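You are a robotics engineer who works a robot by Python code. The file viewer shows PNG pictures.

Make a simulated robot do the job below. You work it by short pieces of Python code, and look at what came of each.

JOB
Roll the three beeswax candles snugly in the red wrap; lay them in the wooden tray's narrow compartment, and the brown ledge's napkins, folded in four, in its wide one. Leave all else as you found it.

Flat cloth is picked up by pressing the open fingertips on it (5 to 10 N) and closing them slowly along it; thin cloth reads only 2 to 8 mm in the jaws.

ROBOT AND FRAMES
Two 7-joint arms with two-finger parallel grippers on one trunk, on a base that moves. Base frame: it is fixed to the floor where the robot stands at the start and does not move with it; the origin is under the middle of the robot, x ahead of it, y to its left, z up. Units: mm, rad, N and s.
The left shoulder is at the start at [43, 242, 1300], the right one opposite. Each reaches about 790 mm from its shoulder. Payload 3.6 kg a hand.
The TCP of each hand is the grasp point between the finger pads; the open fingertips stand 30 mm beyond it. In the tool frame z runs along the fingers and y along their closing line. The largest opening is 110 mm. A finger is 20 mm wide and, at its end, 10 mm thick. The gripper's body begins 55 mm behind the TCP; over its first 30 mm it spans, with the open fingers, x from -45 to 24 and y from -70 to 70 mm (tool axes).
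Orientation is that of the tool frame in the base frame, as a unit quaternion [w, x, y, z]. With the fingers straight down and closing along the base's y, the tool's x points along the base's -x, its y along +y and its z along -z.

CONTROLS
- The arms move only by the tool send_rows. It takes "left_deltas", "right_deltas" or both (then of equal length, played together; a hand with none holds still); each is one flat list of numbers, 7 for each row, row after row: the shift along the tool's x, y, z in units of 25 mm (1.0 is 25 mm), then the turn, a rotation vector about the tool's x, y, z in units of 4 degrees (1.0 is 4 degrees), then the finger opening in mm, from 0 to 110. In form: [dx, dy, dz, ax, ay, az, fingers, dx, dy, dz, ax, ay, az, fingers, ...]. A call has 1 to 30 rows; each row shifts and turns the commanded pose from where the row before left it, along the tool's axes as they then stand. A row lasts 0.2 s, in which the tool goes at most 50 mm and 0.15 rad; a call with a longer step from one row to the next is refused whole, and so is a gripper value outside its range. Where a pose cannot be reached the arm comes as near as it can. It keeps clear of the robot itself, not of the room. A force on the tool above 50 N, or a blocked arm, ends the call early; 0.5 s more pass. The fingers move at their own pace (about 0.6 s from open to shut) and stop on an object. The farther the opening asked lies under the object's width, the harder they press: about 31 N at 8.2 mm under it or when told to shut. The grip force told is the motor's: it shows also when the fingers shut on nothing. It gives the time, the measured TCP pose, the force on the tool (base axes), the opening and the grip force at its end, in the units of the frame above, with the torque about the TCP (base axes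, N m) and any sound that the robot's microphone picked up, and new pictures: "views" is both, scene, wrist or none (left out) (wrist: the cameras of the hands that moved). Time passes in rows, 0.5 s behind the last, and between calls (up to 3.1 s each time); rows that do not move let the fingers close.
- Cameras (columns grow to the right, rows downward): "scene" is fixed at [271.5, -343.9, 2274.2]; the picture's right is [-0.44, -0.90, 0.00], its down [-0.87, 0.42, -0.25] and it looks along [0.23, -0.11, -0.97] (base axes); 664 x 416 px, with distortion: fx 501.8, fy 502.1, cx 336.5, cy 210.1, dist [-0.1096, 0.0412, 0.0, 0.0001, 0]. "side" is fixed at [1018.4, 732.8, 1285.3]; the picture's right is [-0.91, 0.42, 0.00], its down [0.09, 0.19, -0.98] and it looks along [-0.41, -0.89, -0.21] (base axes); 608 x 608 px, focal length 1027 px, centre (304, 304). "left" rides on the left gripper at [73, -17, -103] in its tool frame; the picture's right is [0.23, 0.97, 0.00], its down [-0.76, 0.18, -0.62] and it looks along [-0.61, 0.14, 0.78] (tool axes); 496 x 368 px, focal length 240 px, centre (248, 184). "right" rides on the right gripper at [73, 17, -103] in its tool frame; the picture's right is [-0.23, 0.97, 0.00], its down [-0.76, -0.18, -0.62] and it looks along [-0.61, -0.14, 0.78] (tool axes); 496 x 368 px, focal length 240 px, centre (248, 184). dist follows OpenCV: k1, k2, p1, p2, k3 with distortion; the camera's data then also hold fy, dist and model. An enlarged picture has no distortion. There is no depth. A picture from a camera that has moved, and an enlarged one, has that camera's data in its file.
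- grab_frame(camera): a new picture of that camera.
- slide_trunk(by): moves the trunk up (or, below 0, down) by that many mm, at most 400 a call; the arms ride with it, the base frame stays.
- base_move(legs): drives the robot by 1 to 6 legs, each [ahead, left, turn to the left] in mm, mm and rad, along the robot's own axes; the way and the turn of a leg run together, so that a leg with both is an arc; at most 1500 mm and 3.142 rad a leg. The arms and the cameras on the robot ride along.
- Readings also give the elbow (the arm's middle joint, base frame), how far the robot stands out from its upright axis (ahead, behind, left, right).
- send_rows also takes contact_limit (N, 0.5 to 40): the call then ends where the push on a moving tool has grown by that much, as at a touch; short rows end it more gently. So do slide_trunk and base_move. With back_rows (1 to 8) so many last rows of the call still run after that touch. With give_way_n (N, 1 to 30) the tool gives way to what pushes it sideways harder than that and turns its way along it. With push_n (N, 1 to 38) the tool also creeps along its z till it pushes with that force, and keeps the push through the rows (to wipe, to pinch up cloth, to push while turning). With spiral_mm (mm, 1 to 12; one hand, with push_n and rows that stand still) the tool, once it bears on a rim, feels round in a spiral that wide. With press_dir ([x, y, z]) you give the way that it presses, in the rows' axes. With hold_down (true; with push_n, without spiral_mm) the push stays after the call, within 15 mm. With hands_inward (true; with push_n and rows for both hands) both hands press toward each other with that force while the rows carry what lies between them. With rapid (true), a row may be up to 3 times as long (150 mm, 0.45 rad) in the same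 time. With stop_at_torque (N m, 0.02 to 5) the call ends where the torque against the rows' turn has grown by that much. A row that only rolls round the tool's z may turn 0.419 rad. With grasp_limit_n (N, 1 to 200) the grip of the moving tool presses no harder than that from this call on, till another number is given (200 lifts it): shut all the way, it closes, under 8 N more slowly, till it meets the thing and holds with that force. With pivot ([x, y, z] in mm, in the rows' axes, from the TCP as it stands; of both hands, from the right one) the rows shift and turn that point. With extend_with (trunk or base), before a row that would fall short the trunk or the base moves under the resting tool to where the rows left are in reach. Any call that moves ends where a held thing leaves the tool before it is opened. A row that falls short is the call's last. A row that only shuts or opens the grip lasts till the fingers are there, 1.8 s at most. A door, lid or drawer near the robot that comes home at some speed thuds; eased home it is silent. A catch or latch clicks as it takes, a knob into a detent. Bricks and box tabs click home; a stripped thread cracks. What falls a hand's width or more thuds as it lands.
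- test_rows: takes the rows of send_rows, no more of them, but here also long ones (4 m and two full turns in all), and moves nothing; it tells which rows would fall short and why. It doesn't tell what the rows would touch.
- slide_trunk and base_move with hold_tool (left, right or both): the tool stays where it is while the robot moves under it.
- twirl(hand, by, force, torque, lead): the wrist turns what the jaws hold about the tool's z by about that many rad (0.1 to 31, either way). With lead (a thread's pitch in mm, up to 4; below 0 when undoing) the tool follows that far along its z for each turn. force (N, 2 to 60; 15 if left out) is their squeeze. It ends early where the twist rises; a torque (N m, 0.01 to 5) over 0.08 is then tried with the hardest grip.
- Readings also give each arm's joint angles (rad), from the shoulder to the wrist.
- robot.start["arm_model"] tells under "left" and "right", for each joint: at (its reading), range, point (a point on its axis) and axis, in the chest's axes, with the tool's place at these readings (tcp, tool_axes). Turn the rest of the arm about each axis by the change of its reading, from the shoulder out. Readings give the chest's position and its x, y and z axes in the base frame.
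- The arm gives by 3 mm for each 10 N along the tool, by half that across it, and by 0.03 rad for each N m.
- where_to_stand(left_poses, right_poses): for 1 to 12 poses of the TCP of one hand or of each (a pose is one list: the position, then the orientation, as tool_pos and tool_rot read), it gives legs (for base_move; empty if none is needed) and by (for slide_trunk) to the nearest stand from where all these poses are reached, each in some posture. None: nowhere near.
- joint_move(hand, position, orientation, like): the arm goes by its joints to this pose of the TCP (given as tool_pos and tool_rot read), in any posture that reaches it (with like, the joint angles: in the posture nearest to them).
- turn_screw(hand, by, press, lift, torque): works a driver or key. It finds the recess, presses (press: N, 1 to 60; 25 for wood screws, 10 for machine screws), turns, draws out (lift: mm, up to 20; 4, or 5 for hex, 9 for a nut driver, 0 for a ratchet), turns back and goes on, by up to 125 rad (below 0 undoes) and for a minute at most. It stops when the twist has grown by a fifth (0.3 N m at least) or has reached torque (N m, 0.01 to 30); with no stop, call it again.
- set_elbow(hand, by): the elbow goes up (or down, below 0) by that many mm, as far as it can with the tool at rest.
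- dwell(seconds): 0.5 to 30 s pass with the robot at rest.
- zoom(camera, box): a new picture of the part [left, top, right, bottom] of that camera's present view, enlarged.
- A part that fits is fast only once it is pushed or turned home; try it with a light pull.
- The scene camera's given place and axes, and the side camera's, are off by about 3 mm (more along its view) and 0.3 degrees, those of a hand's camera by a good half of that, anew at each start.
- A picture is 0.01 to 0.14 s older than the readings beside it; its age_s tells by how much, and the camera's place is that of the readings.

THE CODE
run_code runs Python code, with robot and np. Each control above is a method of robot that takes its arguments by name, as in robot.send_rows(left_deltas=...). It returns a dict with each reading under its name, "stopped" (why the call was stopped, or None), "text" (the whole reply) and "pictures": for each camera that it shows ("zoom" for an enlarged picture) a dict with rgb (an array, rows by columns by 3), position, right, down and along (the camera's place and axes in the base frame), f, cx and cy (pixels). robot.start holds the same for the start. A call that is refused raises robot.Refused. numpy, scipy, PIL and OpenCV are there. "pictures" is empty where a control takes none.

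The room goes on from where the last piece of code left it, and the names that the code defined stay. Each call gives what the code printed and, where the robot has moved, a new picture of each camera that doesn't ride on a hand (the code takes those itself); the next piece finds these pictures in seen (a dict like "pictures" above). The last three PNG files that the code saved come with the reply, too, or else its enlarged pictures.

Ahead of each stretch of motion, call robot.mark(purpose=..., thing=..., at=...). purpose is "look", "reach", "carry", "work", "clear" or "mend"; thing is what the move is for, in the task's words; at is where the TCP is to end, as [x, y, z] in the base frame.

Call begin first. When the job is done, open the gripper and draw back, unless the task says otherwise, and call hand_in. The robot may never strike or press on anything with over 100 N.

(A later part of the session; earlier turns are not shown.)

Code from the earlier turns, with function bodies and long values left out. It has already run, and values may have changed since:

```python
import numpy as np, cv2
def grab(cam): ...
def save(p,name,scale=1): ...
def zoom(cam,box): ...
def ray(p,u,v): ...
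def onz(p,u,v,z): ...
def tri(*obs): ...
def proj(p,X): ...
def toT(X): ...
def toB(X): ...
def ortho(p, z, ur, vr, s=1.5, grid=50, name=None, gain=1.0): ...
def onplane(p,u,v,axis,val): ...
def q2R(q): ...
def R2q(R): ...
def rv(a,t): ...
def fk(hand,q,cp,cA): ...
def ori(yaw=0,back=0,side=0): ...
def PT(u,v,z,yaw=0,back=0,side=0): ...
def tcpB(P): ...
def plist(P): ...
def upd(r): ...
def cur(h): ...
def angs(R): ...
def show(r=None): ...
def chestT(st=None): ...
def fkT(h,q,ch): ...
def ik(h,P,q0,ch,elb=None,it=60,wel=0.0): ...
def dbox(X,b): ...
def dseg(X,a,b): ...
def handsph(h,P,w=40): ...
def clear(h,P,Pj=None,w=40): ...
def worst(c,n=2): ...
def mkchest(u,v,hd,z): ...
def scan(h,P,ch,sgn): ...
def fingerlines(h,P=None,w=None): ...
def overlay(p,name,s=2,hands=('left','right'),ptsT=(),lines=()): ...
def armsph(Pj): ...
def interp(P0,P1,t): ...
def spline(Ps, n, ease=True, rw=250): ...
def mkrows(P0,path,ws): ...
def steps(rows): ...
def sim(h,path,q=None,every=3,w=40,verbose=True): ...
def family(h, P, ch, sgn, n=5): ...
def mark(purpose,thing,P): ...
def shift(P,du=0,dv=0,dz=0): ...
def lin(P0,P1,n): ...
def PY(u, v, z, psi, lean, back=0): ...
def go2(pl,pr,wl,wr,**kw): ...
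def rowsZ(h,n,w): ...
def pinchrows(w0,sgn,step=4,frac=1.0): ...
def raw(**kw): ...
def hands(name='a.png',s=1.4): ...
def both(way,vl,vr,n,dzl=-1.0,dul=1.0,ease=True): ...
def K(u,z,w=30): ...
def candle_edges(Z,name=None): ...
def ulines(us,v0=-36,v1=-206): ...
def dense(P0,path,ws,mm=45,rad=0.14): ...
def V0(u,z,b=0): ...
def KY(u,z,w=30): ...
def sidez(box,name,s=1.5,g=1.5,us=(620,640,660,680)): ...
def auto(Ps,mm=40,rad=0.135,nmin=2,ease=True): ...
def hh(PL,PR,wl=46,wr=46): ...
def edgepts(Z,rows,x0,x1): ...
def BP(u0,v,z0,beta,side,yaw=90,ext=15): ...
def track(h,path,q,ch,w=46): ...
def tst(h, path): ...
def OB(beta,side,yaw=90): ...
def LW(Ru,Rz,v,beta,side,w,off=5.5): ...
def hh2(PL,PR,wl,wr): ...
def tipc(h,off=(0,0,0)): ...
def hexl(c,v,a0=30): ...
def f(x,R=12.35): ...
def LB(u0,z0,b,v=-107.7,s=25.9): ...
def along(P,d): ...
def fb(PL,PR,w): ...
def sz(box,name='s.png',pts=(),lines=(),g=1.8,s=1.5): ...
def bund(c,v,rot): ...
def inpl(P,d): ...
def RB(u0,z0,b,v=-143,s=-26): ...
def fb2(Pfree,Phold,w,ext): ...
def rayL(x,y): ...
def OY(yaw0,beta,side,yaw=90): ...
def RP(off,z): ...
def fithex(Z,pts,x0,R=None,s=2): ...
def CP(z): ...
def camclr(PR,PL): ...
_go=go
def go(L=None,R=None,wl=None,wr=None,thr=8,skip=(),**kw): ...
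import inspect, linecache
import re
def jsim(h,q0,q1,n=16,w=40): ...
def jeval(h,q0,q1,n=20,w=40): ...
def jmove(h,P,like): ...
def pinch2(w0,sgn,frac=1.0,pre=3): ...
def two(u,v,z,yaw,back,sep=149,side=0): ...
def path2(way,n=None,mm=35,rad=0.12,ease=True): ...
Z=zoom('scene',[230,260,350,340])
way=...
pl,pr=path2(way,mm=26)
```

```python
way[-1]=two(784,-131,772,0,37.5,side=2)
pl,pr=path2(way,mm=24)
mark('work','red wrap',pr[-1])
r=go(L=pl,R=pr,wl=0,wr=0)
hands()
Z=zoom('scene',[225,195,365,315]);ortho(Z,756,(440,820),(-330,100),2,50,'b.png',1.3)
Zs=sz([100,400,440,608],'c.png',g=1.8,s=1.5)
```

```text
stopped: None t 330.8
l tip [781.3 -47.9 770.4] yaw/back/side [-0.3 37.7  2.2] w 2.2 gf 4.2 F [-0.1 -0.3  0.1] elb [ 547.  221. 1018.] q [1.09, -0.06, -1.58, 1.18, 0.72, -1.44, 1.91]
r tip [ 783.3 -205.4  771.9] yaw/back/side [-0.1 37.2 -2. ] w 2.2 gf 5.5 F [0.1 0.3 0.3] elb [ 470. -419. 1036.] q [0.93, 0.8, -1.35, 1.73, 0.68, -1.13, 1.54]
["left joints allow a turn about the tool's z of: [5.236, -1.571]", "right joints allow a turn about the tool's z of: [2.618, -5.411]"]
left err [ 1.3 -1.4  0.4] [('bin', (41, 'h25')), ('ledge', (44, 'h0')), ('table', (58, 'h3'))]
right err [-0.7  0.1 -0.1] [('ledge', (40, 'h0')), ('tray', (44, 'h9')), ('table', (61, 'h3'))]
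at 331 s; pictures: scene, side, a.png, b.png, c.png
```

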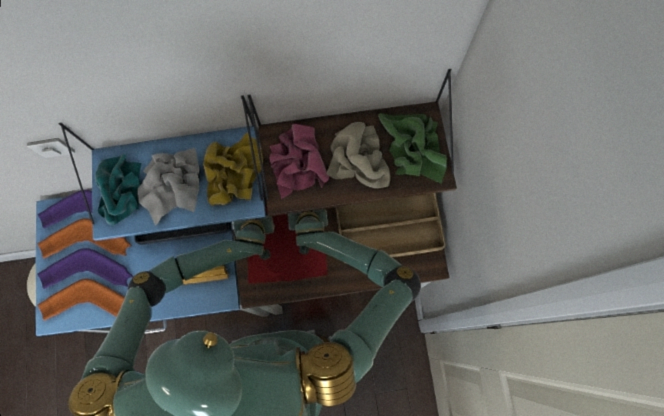

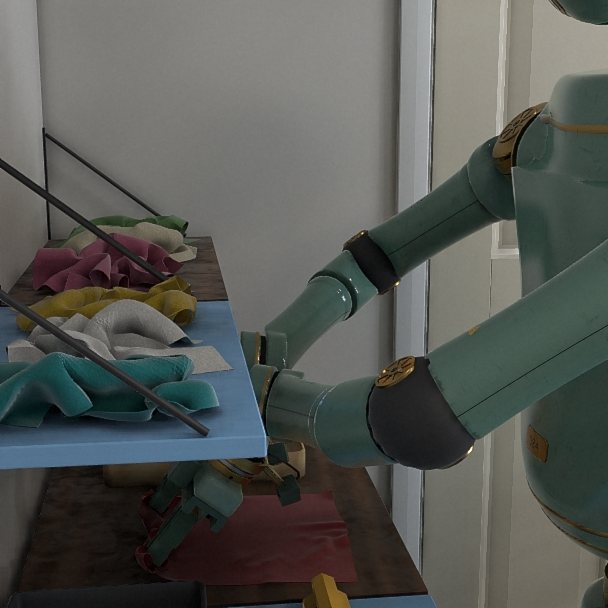

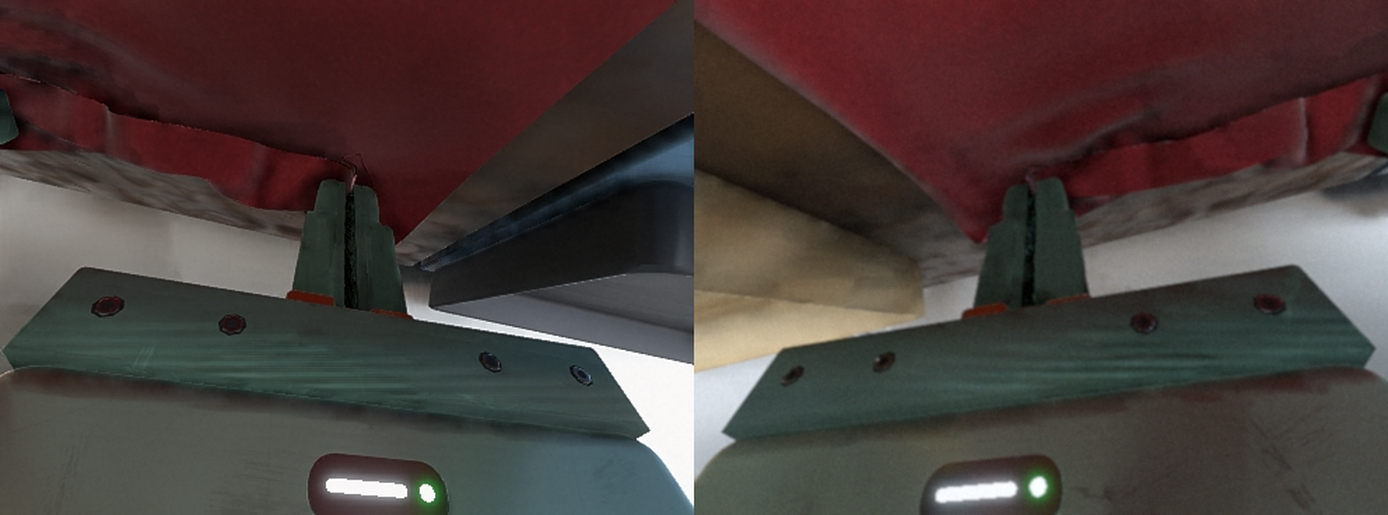

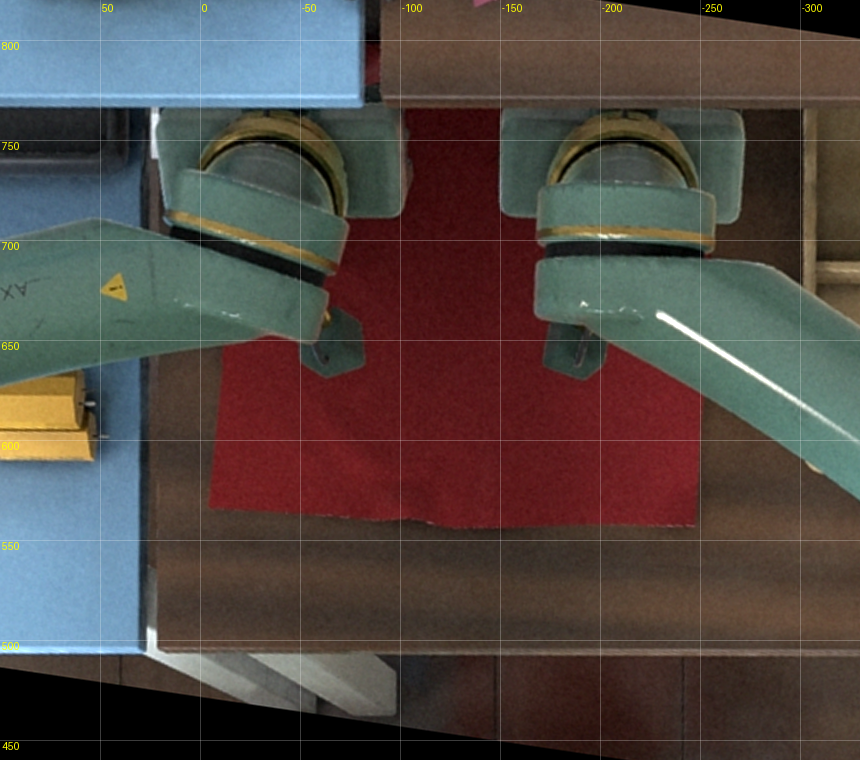

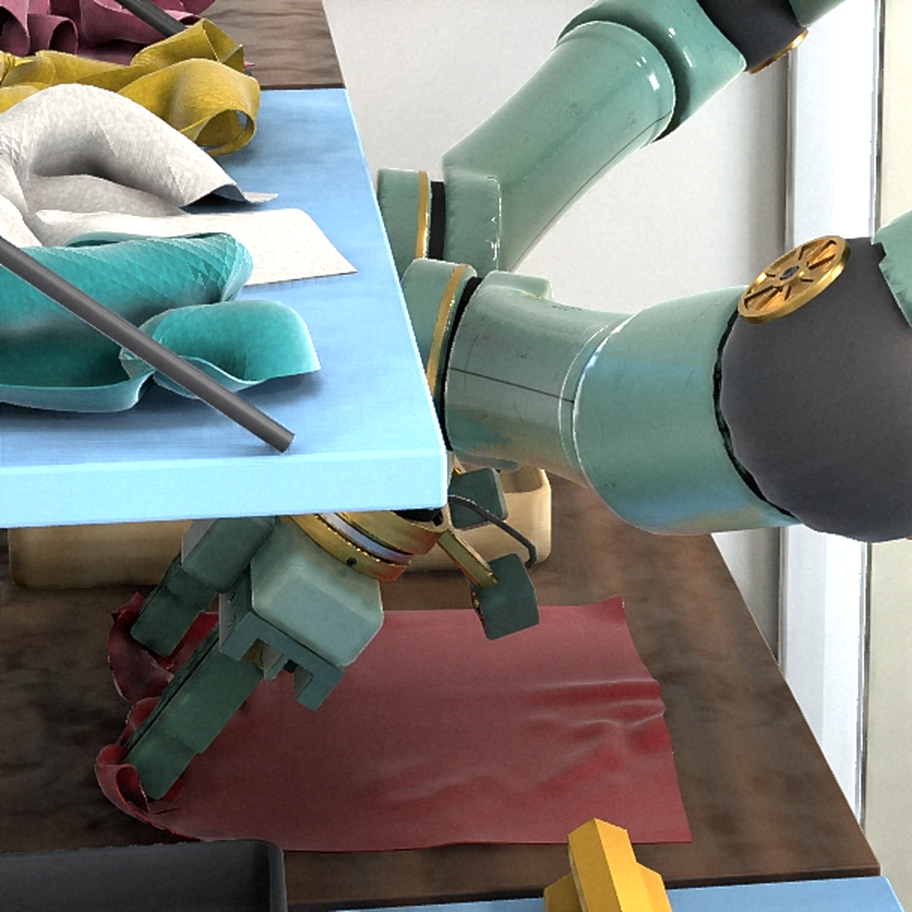

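```python
wayU=[two(800,-131,825,0,55,side=2),two(835,-131,905,0,76,side=2),two(876,-131,966,0,90,side=2)]
pl,pr=path2(wayU,mm=28,rad=0.11);print(len(pl),min(hh2(a,b,3,3)[0] for a,b in zip(pl,pr)))
qL=sim('left',pl,every=3,w=3);qR=sim('right',pr,every=3,w=3)
wayD=[two(800,-131,964,0,88,side=2),two(745,-131,940,0,76,side=2),two(685,-131,890,0,54,side=2),two(620,-131,832,0,30,side=2),two(560,-131,785,0,10,side=1),two(525,-131,767,0,2)]
dl=auto([pl[-1]]+[w[0] for w in wayD],28,0.11);dr=spline([pr[-1]]+[w[1] for w in wayD],len(dl));print(len(dl))
sim('left',dl,q=qL,every=4,w=3);sim('right',dr,q=qR,every=4,w=3)
print(robot.test_rows(left_deltas=mkrows(cur('left'),pl+dl[1::2],0),right_deltas=mkrows(cur('right'),pr+dr[1::2],0))['text'])
print(angs(pl[-1][1]),pl[-1][1].round(2))
```

```text
12 17
0 [783. -48. 778.] e0 elb [ 547.  223. 1017.] [1.08, -0.05, -1.59, 1.21, 0.68, -1.46, 1.95] [('bin', (44, 'h25')), ('ledge', (47, 'h0'))]
3 [794. -47. 818.] e0 elb [ 548.  231. 1017.] [1.09, -0.02, -1.63, 1.31, 0.48, -1.56, 2.11] [('ledge', (57, 'h0')), ('bin', (62, 'h25'))]
6 [821. -46. 884.] e0 elb [ 554.  231. 1025.] [1.13, -0.03, -1.67, 1.34, 0.25, -1.65, 2.24] [('ledge', (55, 'h1')), ('table', (79, 'h3'))]
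9 [855. -46. 941.] e0 elb [ 563.  223. 1042.] [1.19, -0.05, -1.7, 1.26, 0.08, -1.65, 2.33] [('ledge', (31, 'h6')), ('rod', (64, 'h8'))]
11 [872. -46. 964.] e0 elb [ 567.  216. 1052.] [1.23, -0.07, -1.72, 1.19, 0.01, -1.63, 2.37] [('ledge', (19, 'h5')), ('rod', (54, 'h8'))]
left min [('ledge', (19, 'h5', 11)), ('bin', (44, 'h25', 0)), ('rod', (54, 'h8', 11)), ('table', (59, 'h3', 0))]
0 [ 785. -205.  779.] e0 elb [ 466. -423. 1035.] [0.92, 0.81, -1.34, 1.75, 0.61, -1.13, 1.57] [('ledge', (43, 'h0')), ('tray', (47, 'h9'))]
3 [ 798. -205.  820.] e0 elb [ 451. -430. 1030.] [0.84, 0.84, -1.29, 1.84, 0.29, -1.13, 1.73] [('ledge', (53, 'h0')), ('table', (65, 'h3'))]
6 [ 825. -206.  886.] e0 elb [ 444. -430. 1024.] [0.8, 0.84, -1.22, 1.88, -0.07, -1.12, 1.89] [('ledge', (51, 'h0')), ('table', (81, 'h3'))]
9 [ 859. -206.  943.] e0 elb [ 453. -420. 1020.] [0.81, 0.8, -1.18, 1.81, -0.33, -1.09, 2.0] [('ledge', (29, 'h6')), ('rod', (67, 'h24'))]
11 [ 876. -206.  966.] e0 elb [ 461. -413. 1020.] [0.84, 0.77, -1.16, 1.75, -0.44, -1.06, 2.05] [('ledge', (17, 'h5')), ('rod', (58, 'h24'))]
right min [('ledge', (17, 'h5', 11)), ('tray', (47, 'h9', 0)), ('rod', (58, 'h24', 11)), ('table', (61, 'h3', 0))]
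22
0 [860. -46. 964.] e0 elb [ 566.  221. 1047.] [1.21, -0.06, -1.71, 1.25, 0.02, -1.68, 2.36] [('ledge', (18, 'h6')), ('rod', (52, 'h8'))]
4 [791. -46. 961.] e0 elb [ 550.  239. 1018.] [1.1, 0.0, -1.66, 1.52, 0.06, -1.91, 2.32] [('ledge', (16, 'h5')), ('rod', (60, 'h7'))]
8 [713. -46. 917.] e0 elb [515. 245. 976.] [0.91, 0.02, -1.51, 1.77, 0.33, -2.1, 2.19] [('ledge', (59, 'h5')), ('rod', (114, 'h7'))]
12 [648. -46. 859.] e0 elb [472. 236. 942.] [0.72, -0.01, -1.33, 1.84, 0.66, -2.24, 2.11] [('ledge', (99, 'h5')), ('table', (135, 'a9'))]
16 [586. -46. 805.] e0 elb [432. 221. 920.] [0.56, -0.06, -1.18, 1.79, 0.94, -2.36, 2.08] [('table', (119, 'h28')), ('ledge', (126, 'h0'))]
20 [532. -46. 770.] e0 elb [402. 209. 909.] [0.45, -0.11, -1.1, 1.72, 1.13, -2.47, 2.11] [('table', (89, 'h28')), ('ledge', (128, 'h0'))]
21 [521. -46. 765.] e0 elb [396. 207. 908.] [0.42, -0.11, -1.09, 1.71, 1.16, -2.49, 2.12] [('table', (84, 'h27')), ('ledge', (131, 'h0'))]
left min [('ledge', (16, 'h5', 4)), ('rod', (51, 'h7', 2)), ('table', (84, 'h27', 21)), ('bin', (121, 'h3', 0))]
0 [ 864. -206.  966.] e0 elb [ 455. -418. 1019.] [0.81, 0.79, -1.16, 1.8, -0.43, -1.09, 2.05] [('ledge', (16, 'h6')), ('rod', (55, 'h24'))]
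4 [ 795. -206.  963.] e0 elb [ 418. -444. 1022.] [0.69, 0.9, -1.15, 2.06, -0.36, -1.25, 2.03] [('ledge', (14, 'h5')), ('rod', (62, 'h23'))]
8 [ 717. -206.  919.] e0 elb [ 392. -468. 1039.] [0.61, 1.02, -1.14, 2.33, 0.09, -1.42, 1.89] [('ledge', (54, 'h5')), ('frame', (100, 'a9'))]
12 [ 652. -206.  861.] e0 elb [ 390. -475. 1049.] [0.63, 1.06, -1.14, 2.4, 0.61, -1.56, 1.81] [('frame', (93, 'a9')), ('ledge', (95, 'h5'))]
16 [ 590. -206.  807.] e0 elb [ 396. -472. 1047.] [0.66, 1.04, -1.17, 2.34, 1.04, -1.66, 1.76] [('tray', (96, 'h9')), ('frame', (96, 'a9'))]
20 [ 536. -206.  772.] e0 elb [ 399. -466. 1039.] [0.66, 1.01, -1.23, 2.28, 1.27, -1.74, 1.75] [('tray', (79, 'h7')), ('table', (91, 'h27'))]
21 [ 525. -206.  767.] e0 elb [ 399. -465. 1037.] [0.66, 1.0, -1.24, 2.27, 1.3, -1.75, 1.76] [('tray', (78, 'h7')), ('table', (86, 'h27'))]
right min [('ledge', (14, 'h5', 4)), ('rod', (55, 'h24', 0)), ('tray', (78, 'h7', 21)), ('table', (86, 'h27', 21))]
every row is in reach
solution.py:74: UserWarning: Gimbal lock detected. Setting third angle to zero since it is not possible to uniquely determine all angles.
[ 0. 90.  2.] [[ 0.  0.  1.]
 [-0.  1.  0.]
 [-1. -0.  0.]]
at 331 s; pictures: scene, side
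```

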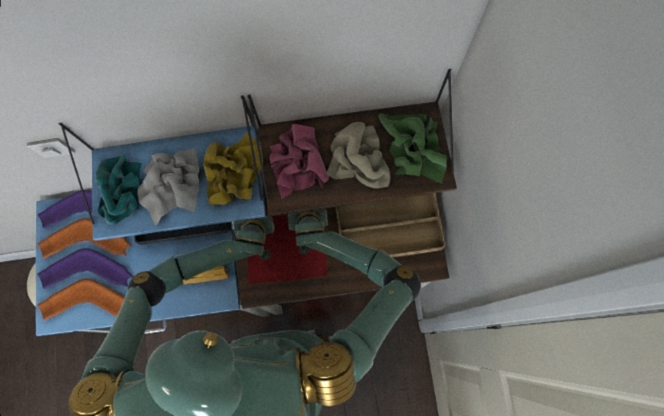

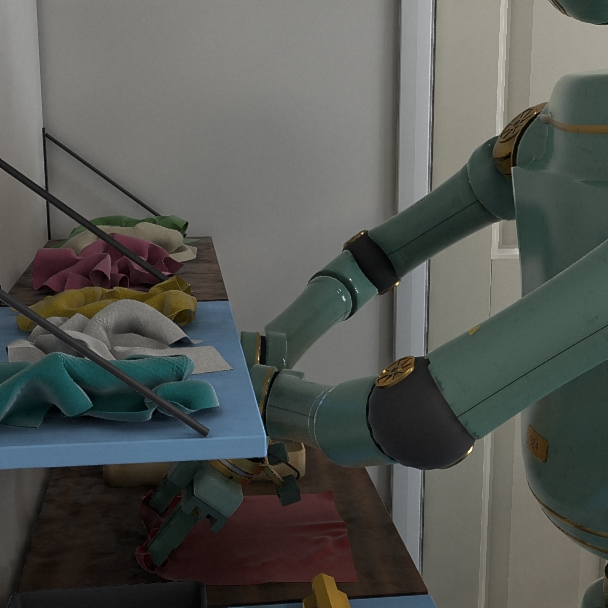

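```python
wayU=[two(800,-131,825,0,55,side=2),two(832,-131,900,0,75,side=1),two(868,-131,961,0,89,side=0)]
pl,pr=path2(wayU,mm=26,rad=0.10);print(len(pl))
mark('work','red wrap',pr[-1])
r=go(L=pl,R=pr,wl=0,wr=0)
hands()
Zs=sz([0,330,340,608],'c.png',g=1.8,s=1.5)
```

```text
12
stopped: None t 333.8
l tip [864.4 -46.2 958.1] yaw/back/side [ 1.5 88.7 -1.5] w 2.2 gf 3.7 F [-0.1 -0.9 -0.2] elb [ 566.  218. 1052.] q [1.22, -0.06, -1.74, 1.22, 0.05, -1.66, 2.34]
r tip [ 868.1 -204.1  961.6] yaw/back/side [ 7.6 89.2 -7.7] w 2.2 gf 5.6 F [-0.2  0.4 -0.1] elb [ 458. -416. 1022.] q [0.83, 0.78, -1.18, 1.78, -0.43, -1.09, 2.03]
["left joints allow a turn about the tool's z of: [5.934, -1.222]", "right joints allow a turn about the tool's z of: [3.142, -5.934]"]
left err [ 0.4  0.3 -0.9] [('ledge', (22, 'h6')), ('rod', (57, 'h8')), ('table', (105, 'h3'))]
right err [0.1 1.4 0.6] [('ledge', (20, 'h6')), ('rod', (60, 'h24')), ('table', (108, 'h3'))]
at 334 s; pictures: scene, side, a.png, c.png
```

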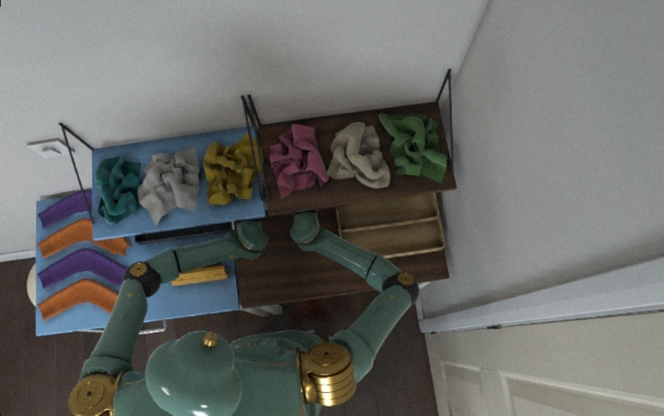

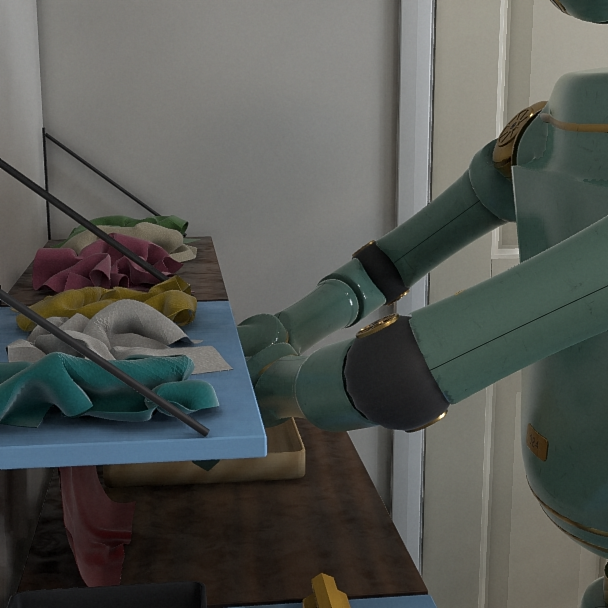

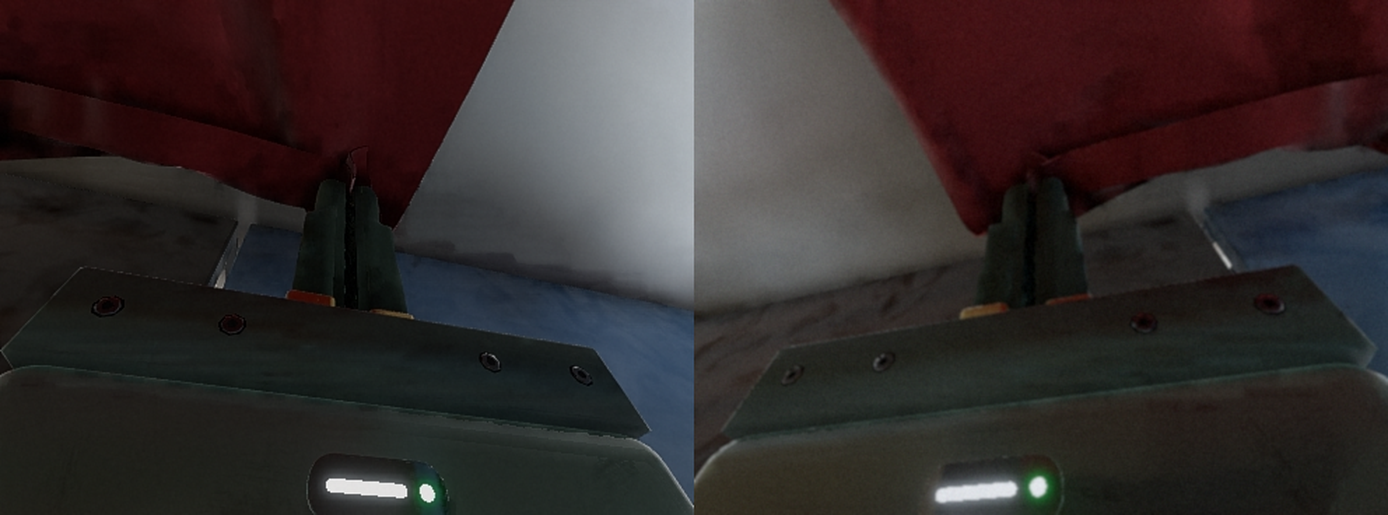

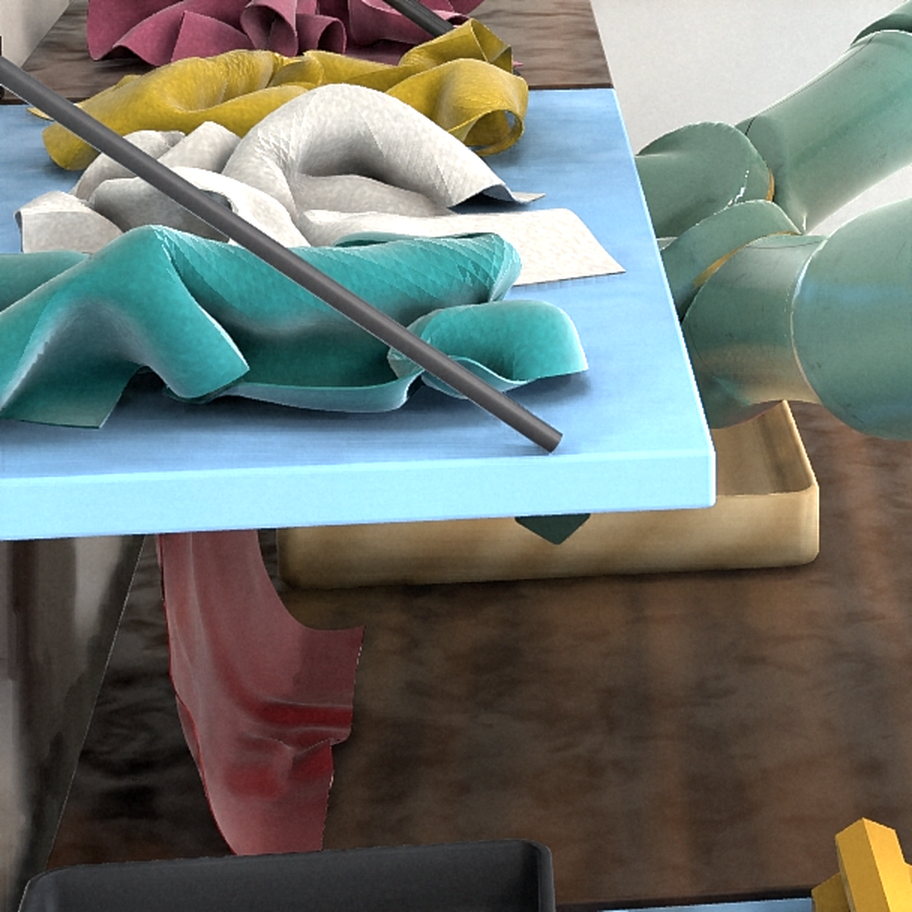

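```python
wayD=[two(795,-131,960,0,87),two(732,-131,957,0,76,side=1),two(692,-131,925,0,58,side=2),two(645,-131,882,0,36,side=2),two(595,-131,836,0,19,side=2),two(550,-131,792,0,7,side=1),two(524,-131,770,0,1)]
pl,pr=path2(wayD,mm=26,rad=0.105);print(len(pl),min(hh2(a,b,3,3)[0] for a,b in zip(pl,pr)))
mark('work','red wrap',pr[-1])
r=go(L=pl,R=pr,wl=0,wr=0)
hands()
Z=zoom('scene',[225,195,365,315]);ortho(Z,756,(440,820),(-330,100),2,50,'b.png',1.3)
Zs=sz([100,400,440,608],'c.png',g=1.8,s=1.5)
```

```text
24 17
stopped: None t 339.6
l tip [519.6 -47.1 768. ] yaw/back/side [ 0.1  1.  -0. ] w 2.2 gf 3.9 F [-0.  -0.2  0.1] elb [392. 202. 908.] q [0.41, -0.13, -1.06, 1.71, 1.18, -2.53, 2.13]
r tip [ 522.1 -206.8  769.9] yaw/back/side [-0.3  0.8  0.5] w 2.2 gf 5.5 F [0.3 0.4 0. ] elb [ 398. -465. 1037.] q [0.65, 1.0, -1.22, 2.27, 1.34, -1.78, 1.77]
["left joints allow a turn about the tool's z of: [5.236, 0.0]", "right joints allow a turn about the tool's z of: [1.222, -4.712]"]
left err [-0.4 -0.6  0. ] [('table', (87, 'h27')), ('ledge', (128, 'h0')), ('rod', (178, 'h0'))]
right err [-1.9 -1.3 -0.1] [('tray', (81, 'h7')), ('table', (89, 'h28')), ('frame', (104, 'a9'))]
at 340 s; pictures: scene, side, a.png, b.png, c.png
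```

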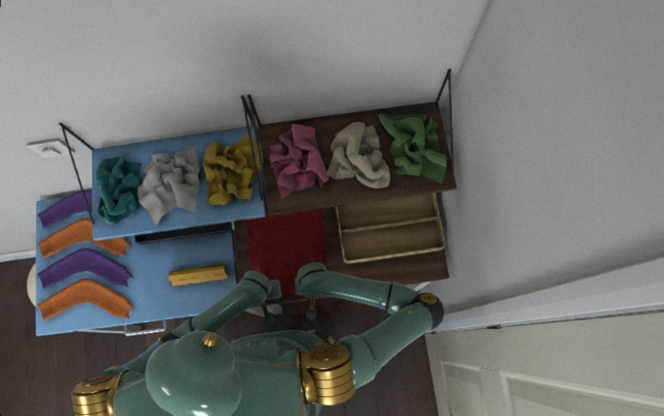

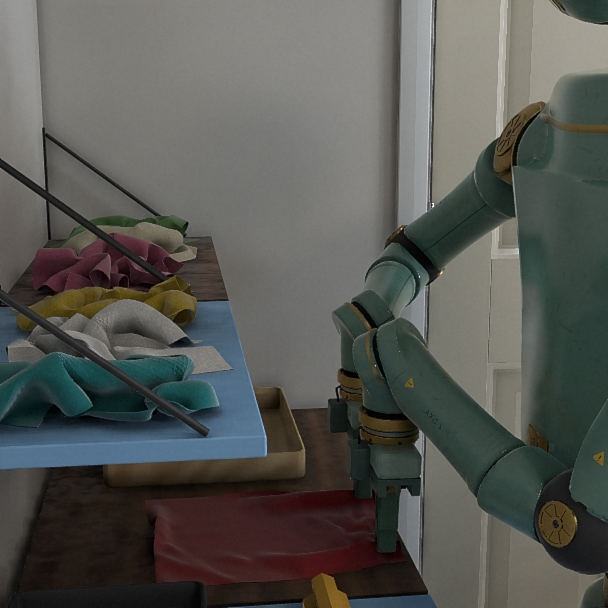

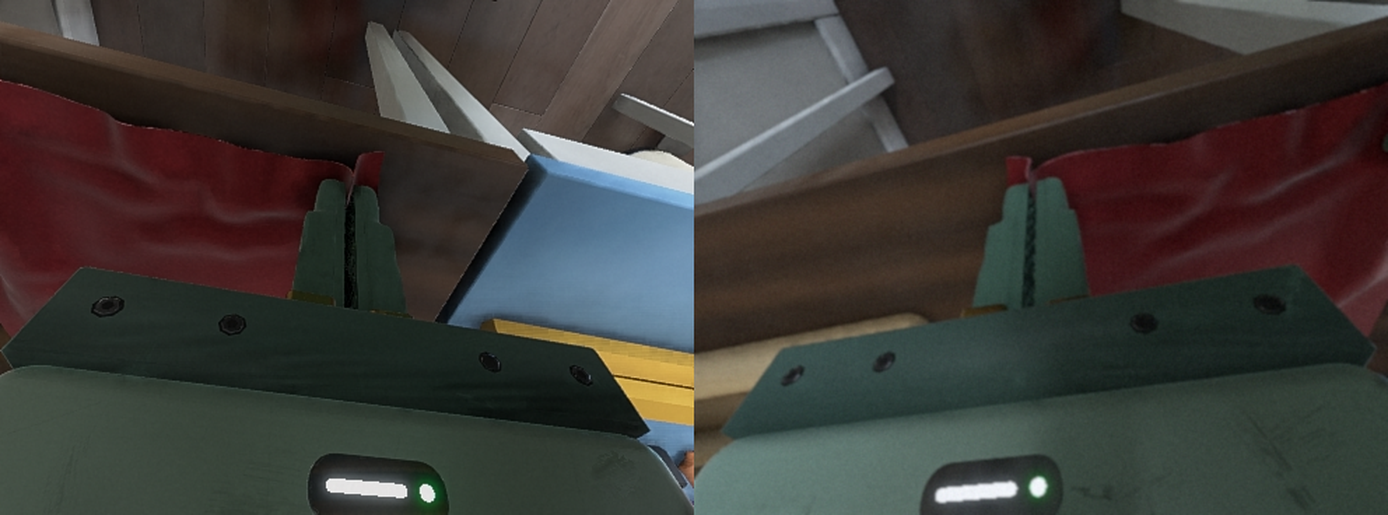

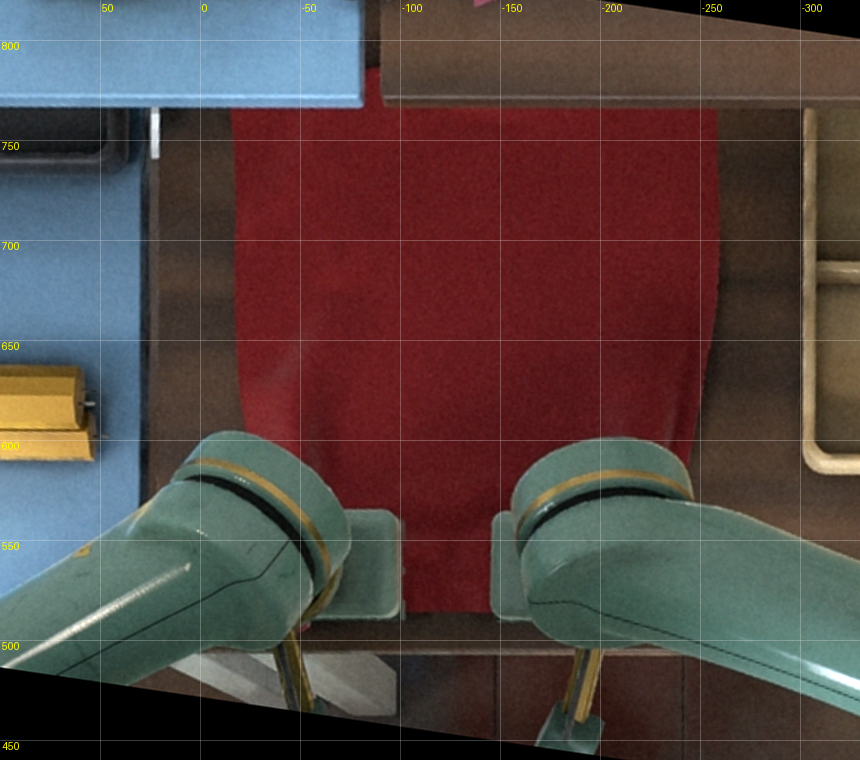

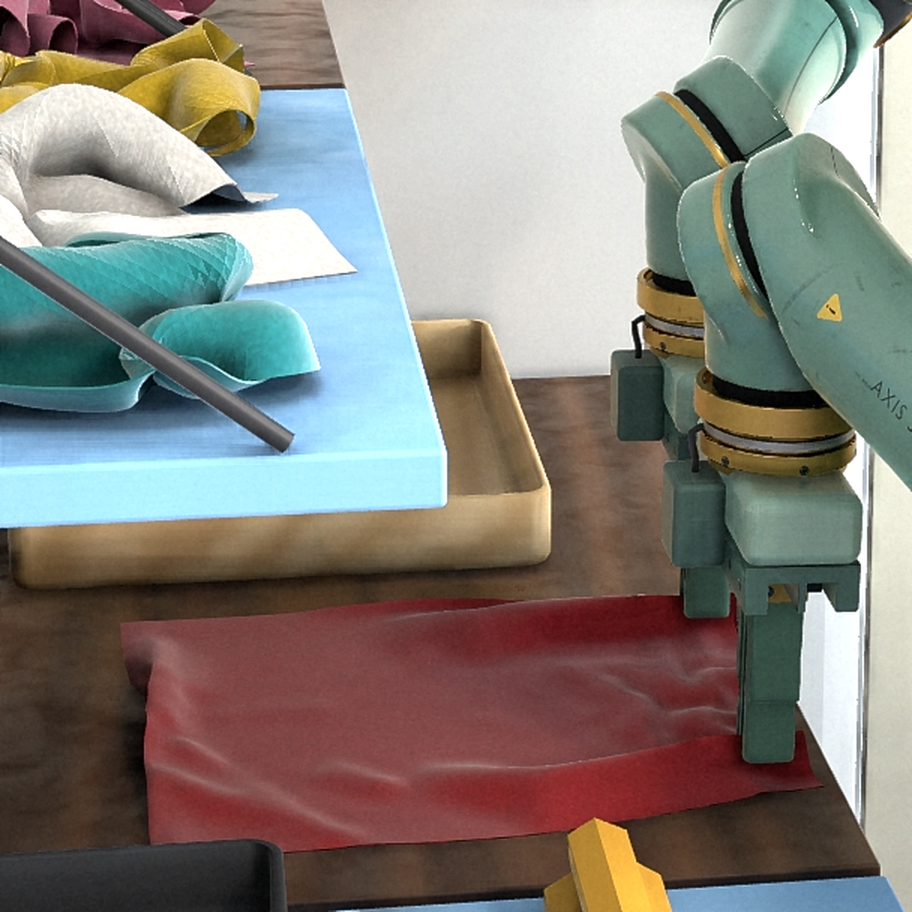

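```python
Zs=sz([125,480,245,600],'a.png',g=2.2,s=1.5)
Zs2=zoom('side',[120,420,430,608]);ortho(Zs2,756,(480,840),(-290,20),2.6,50,'b.png',2.0)
```

```text
at 340 s; pictures: a.png, b.png
```

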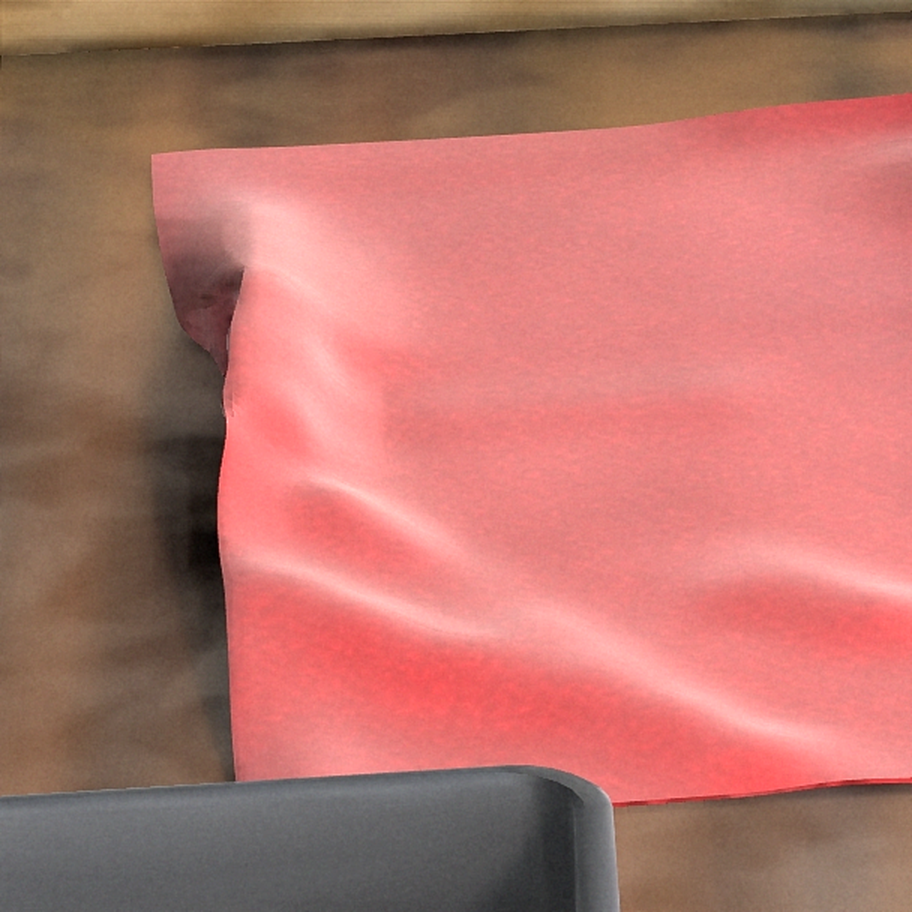

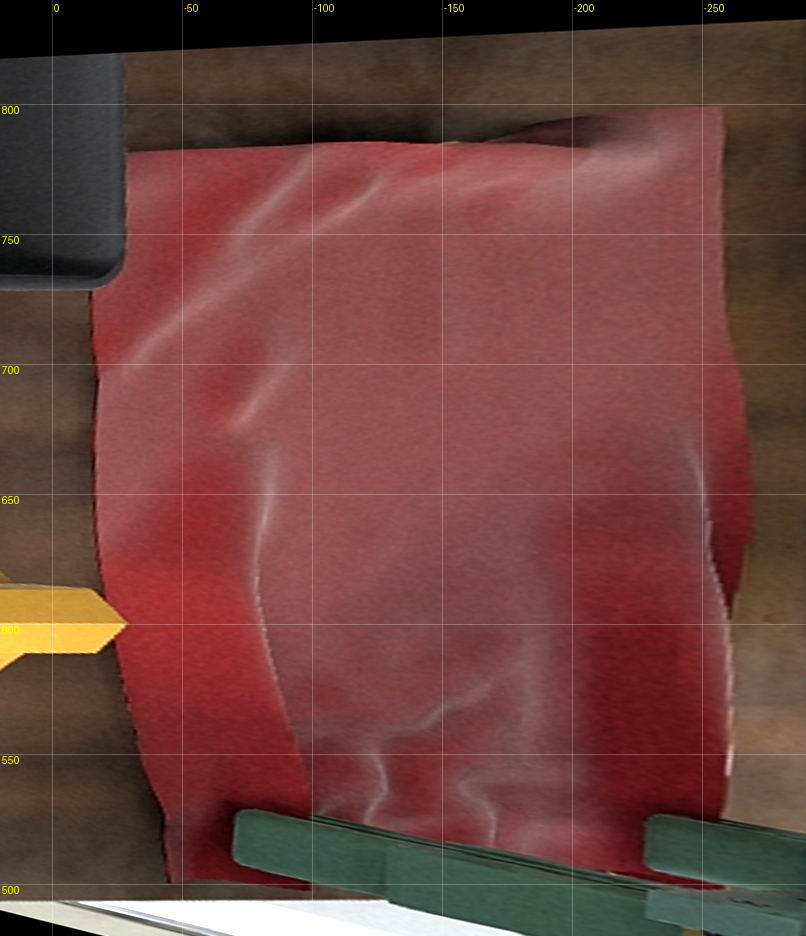

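```python
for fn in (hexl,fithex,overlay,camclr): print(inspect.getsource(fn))
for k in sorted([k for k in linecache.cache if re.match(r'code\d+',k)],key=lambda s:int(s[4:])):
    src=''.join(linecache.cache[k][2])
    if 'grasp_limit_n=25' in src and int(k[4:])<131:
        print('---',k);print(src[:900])
C0=(np.array([605,215,773.]),OB(0,55))
wayL=[cur('left'),PT(522,-30,800,0,1,2),PT(545,60,860,20,2,16),PT(585,190,865,62,2,40),(np.array([604,268,830.]),OB(0,55)),along(C0,-50)]
pl=auto(wayL,38,0.125);print(len(pl));q=sim('left',pl,every=3,w=58);print(tst('left',pl))
print(min(hh2(P,cur('right'),58,3)[0] for P in pl))
```

```text
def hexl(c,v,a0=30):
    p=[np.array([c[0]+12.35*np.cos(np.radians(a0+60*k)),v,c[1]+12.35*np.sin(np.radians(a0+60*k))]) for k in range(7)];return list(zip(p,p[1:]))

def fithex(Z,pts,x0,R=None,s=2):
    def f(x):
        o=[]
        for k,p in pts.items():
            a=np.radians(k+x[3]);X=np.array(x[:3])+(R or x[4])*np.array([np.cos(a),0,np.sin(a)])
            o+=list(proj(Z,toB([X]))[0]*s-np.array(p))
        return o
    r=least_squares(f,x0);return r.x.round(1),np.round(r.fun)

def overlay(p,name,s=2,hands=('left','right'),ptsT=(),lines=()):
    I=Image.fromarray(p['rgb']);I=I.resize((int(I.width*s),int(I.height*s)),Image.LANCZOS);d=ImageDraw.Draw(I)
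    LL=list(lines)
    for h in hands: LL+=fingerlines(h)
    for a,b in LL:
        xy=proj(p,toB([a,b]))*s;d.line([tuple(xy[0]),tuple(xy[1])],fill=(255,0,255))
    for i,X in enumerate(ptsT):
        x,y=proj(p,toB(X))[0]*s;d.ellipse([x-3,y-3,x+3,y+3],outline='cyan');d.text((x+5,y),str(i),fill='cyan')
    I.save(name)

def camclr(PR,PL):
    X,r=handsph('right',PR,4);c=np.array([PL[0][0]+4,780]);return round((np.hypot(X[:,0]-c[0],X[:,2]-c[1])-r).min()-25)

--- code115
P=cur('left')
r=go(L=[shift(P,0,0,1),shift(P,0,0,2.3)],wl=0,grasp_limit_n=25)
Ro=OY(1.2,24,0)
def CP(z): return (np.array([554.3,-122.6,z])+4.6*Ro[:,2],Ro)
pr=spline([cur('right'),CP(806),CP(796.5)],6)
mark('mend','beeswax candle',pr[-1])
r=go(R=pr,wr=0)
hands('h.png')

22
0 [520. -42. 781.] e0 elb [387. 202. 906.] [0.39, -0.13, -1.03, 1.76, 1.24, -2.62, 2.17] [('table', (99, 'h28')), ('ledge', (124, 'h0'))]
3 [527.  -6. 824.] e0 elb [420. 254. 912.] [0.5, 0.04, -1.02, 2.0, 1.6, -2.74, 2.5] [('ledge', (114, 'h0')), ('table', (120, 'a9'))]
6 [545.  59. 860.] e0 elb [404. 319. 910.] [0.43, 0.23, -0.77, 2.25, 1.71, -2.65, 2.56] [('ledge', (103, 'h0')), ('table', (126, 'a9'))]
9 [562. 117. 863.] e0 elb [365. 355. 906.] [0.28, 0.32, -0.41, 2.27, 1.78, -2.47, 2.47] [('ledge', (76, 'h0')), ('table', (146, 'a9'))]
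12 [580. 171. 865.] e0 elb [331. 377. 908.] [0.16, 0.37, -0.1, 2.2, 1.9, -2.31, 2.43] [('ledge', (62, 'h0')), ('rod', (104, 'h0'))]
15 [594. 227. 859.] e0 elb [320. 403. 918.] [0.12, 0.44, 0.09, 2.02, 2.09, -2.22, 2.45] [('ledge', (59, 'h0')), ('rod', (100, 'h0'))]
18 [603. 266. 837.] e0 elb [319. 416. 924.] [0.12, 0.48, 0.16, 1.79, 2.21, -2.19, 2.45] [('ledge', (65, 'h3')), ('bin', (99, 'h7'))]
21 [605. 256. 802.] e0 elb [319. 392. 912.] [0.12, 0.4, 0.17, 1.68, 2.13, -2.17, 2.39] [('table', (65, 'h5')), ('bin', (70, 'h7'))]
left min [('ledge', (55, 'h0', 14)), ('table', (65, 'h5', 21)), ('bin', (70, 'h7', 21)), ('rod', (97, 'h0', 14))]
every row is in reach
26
at 340 s; pictures: scene, side
```

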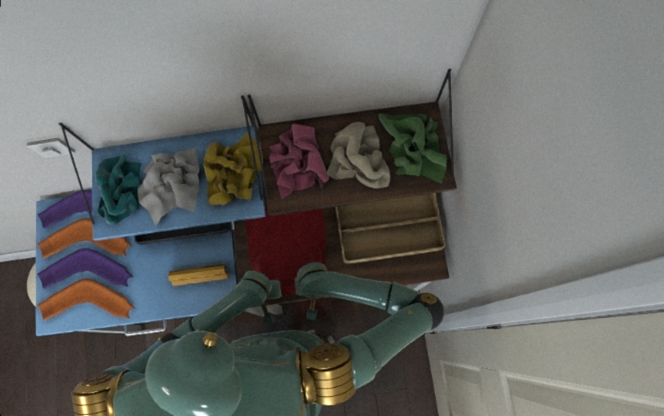

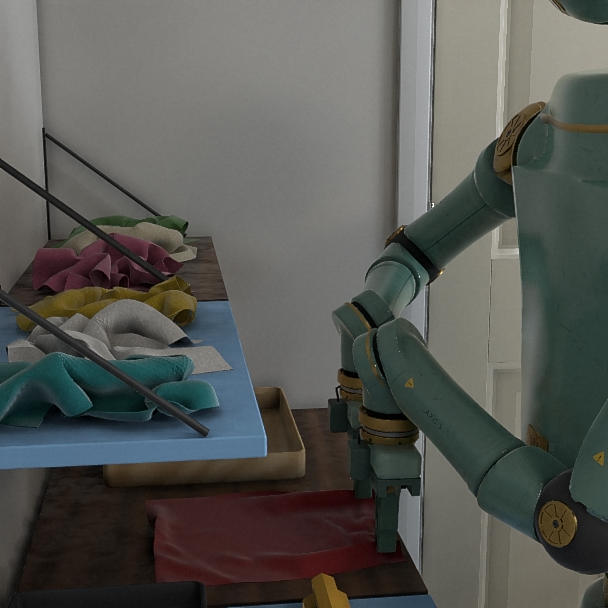

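```python
GL=PT(517,-47,759.5,0,0);GR=PT(520,-207.5,762,0,0)
mark('work','red wrap',GL)
r=go(L=lin(cur('left'),GL,2),R=lin(cur('right'),GR,2),wl=0,wr=0)
rows=[0.,0,0,0,0,0,0]*2;last=3
for w in(13,19,25,31): rows+=[0,(w-last)/2/25,0,0,0,0,float(w)];last=w
r=raw(left_deltas=[float(x) for x in rows],push_n=3)
P=cur('left')
wayL=[P,shift(P,0,1,25),PT(545,60,860,20,2,16),PT(585,190,865,62,2,40),(np.array([604,268,835.]),OB(0,55)),along(C0,-52)]
pl=auto(wayL,38,0.125);print(len(pl))
mark('reach','beeswax candles',C0)
r=go(L=pl,wl=[31]*3+[58]*(len(pl)-3))
pc=grab('left');V1=pc
L_=[]
for c in((594.4,772.6),(616.4,772.6),(605.4,791.6)): L_+=hexl(c,238)+hexl(c,68)
overlay(pc,'a.png',2,hands=(),lines=L_)
Zs=sz([100,400,440,608],'c.png',g=1.8,s=1.5)
```

```text
stopped: None t 340.5
l tip [517.  -46.3 759.6] yaw/back/side [0.1 0.2 0.3] w 2.2 gf 4.0 F [-0.2 -0.5 -0.1] elb [392. 206. 908.] q [0.41, -0.12, -1.07, 1.7, 1.17, -2.48, 2.1]
r tip [ 520.8 -207.2  763.1] yaw/back/side [ 0.2  0.3 -0.2] w 2.2 gf 5.7 F [-0.2  0.5  3.5] elb [ 396. -464. 1036.] q [0.64, 1.0, -1.22, 2.25, 1.32, -1.75, 1.73]
["left joints allow a turn about the tool's z of: [5.236, 0.0]", "right joints allow a turn about the tool's z of: [1.222, -4.712]"]
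left err [0.  0.7 0.1] [('table', (78, 'h28')), ('ledge', (129, 'h0')), ('rod', (180, 'h0'))]
right err [0.8 0.3 1.1] [('tray', (75, 'h7')), ('table', (82, 'h27')), ('frame', (104, 'a9'))]
stopped: None t 342.0
l tip [517.4 -32.8 757.8] yaw/back/side [-0.   0.2 -0. ] w 31.0 gf 0.1 F [-0.  -1.2  4.1] elb [390. 217. 904.] q [0.4, -0.08, -1.06, 1.73, 1.18, -2.49, 2.1]
r tip [ 520.4 -207.   762.7] yaw/back/side [ 0.4  0.2 -0.4] w 2.2 gf 5.4 F [-0.2  0.4  3.5] elb [ 396. -464. 1036.] q [0.64, 1.0, -1.22, 2.25, 1.33, -1.75, 1.73]
[]
22
stopped: None t 346.8
l tip [605.3 258.  800.2] yaw/back/side [90.3 -0.  55.3] w 58.0 gf 0.1 F [-0.2 -0.5  0. ] elb [318. 456. 951.] q [0.11, 0.66, -0.09, 1.66, 2.17, -1.77, 2.19]
r tip [ 520.5 -206.9  762.8] yaw/back/side [ 0.4  0.1 -0.2] w 2.2 gf 5.7 F [-0.   0.4  3. ] elb [ 396. -464. 1036.] q [0.64, 1.0, -1.22, 2.25, 1.33, -1.75, 1.73]
["left joints allow a turn about the tool's z of: [5.76, -1.222]"]
left err [ 0.3  0.4 -2.6] [('table', (63, 'h5')), ('bin', (69, 'h7')), ('ledge', (86, 'h3'))]
at 347 s; pictures: scene, side, a.png, c.png
```

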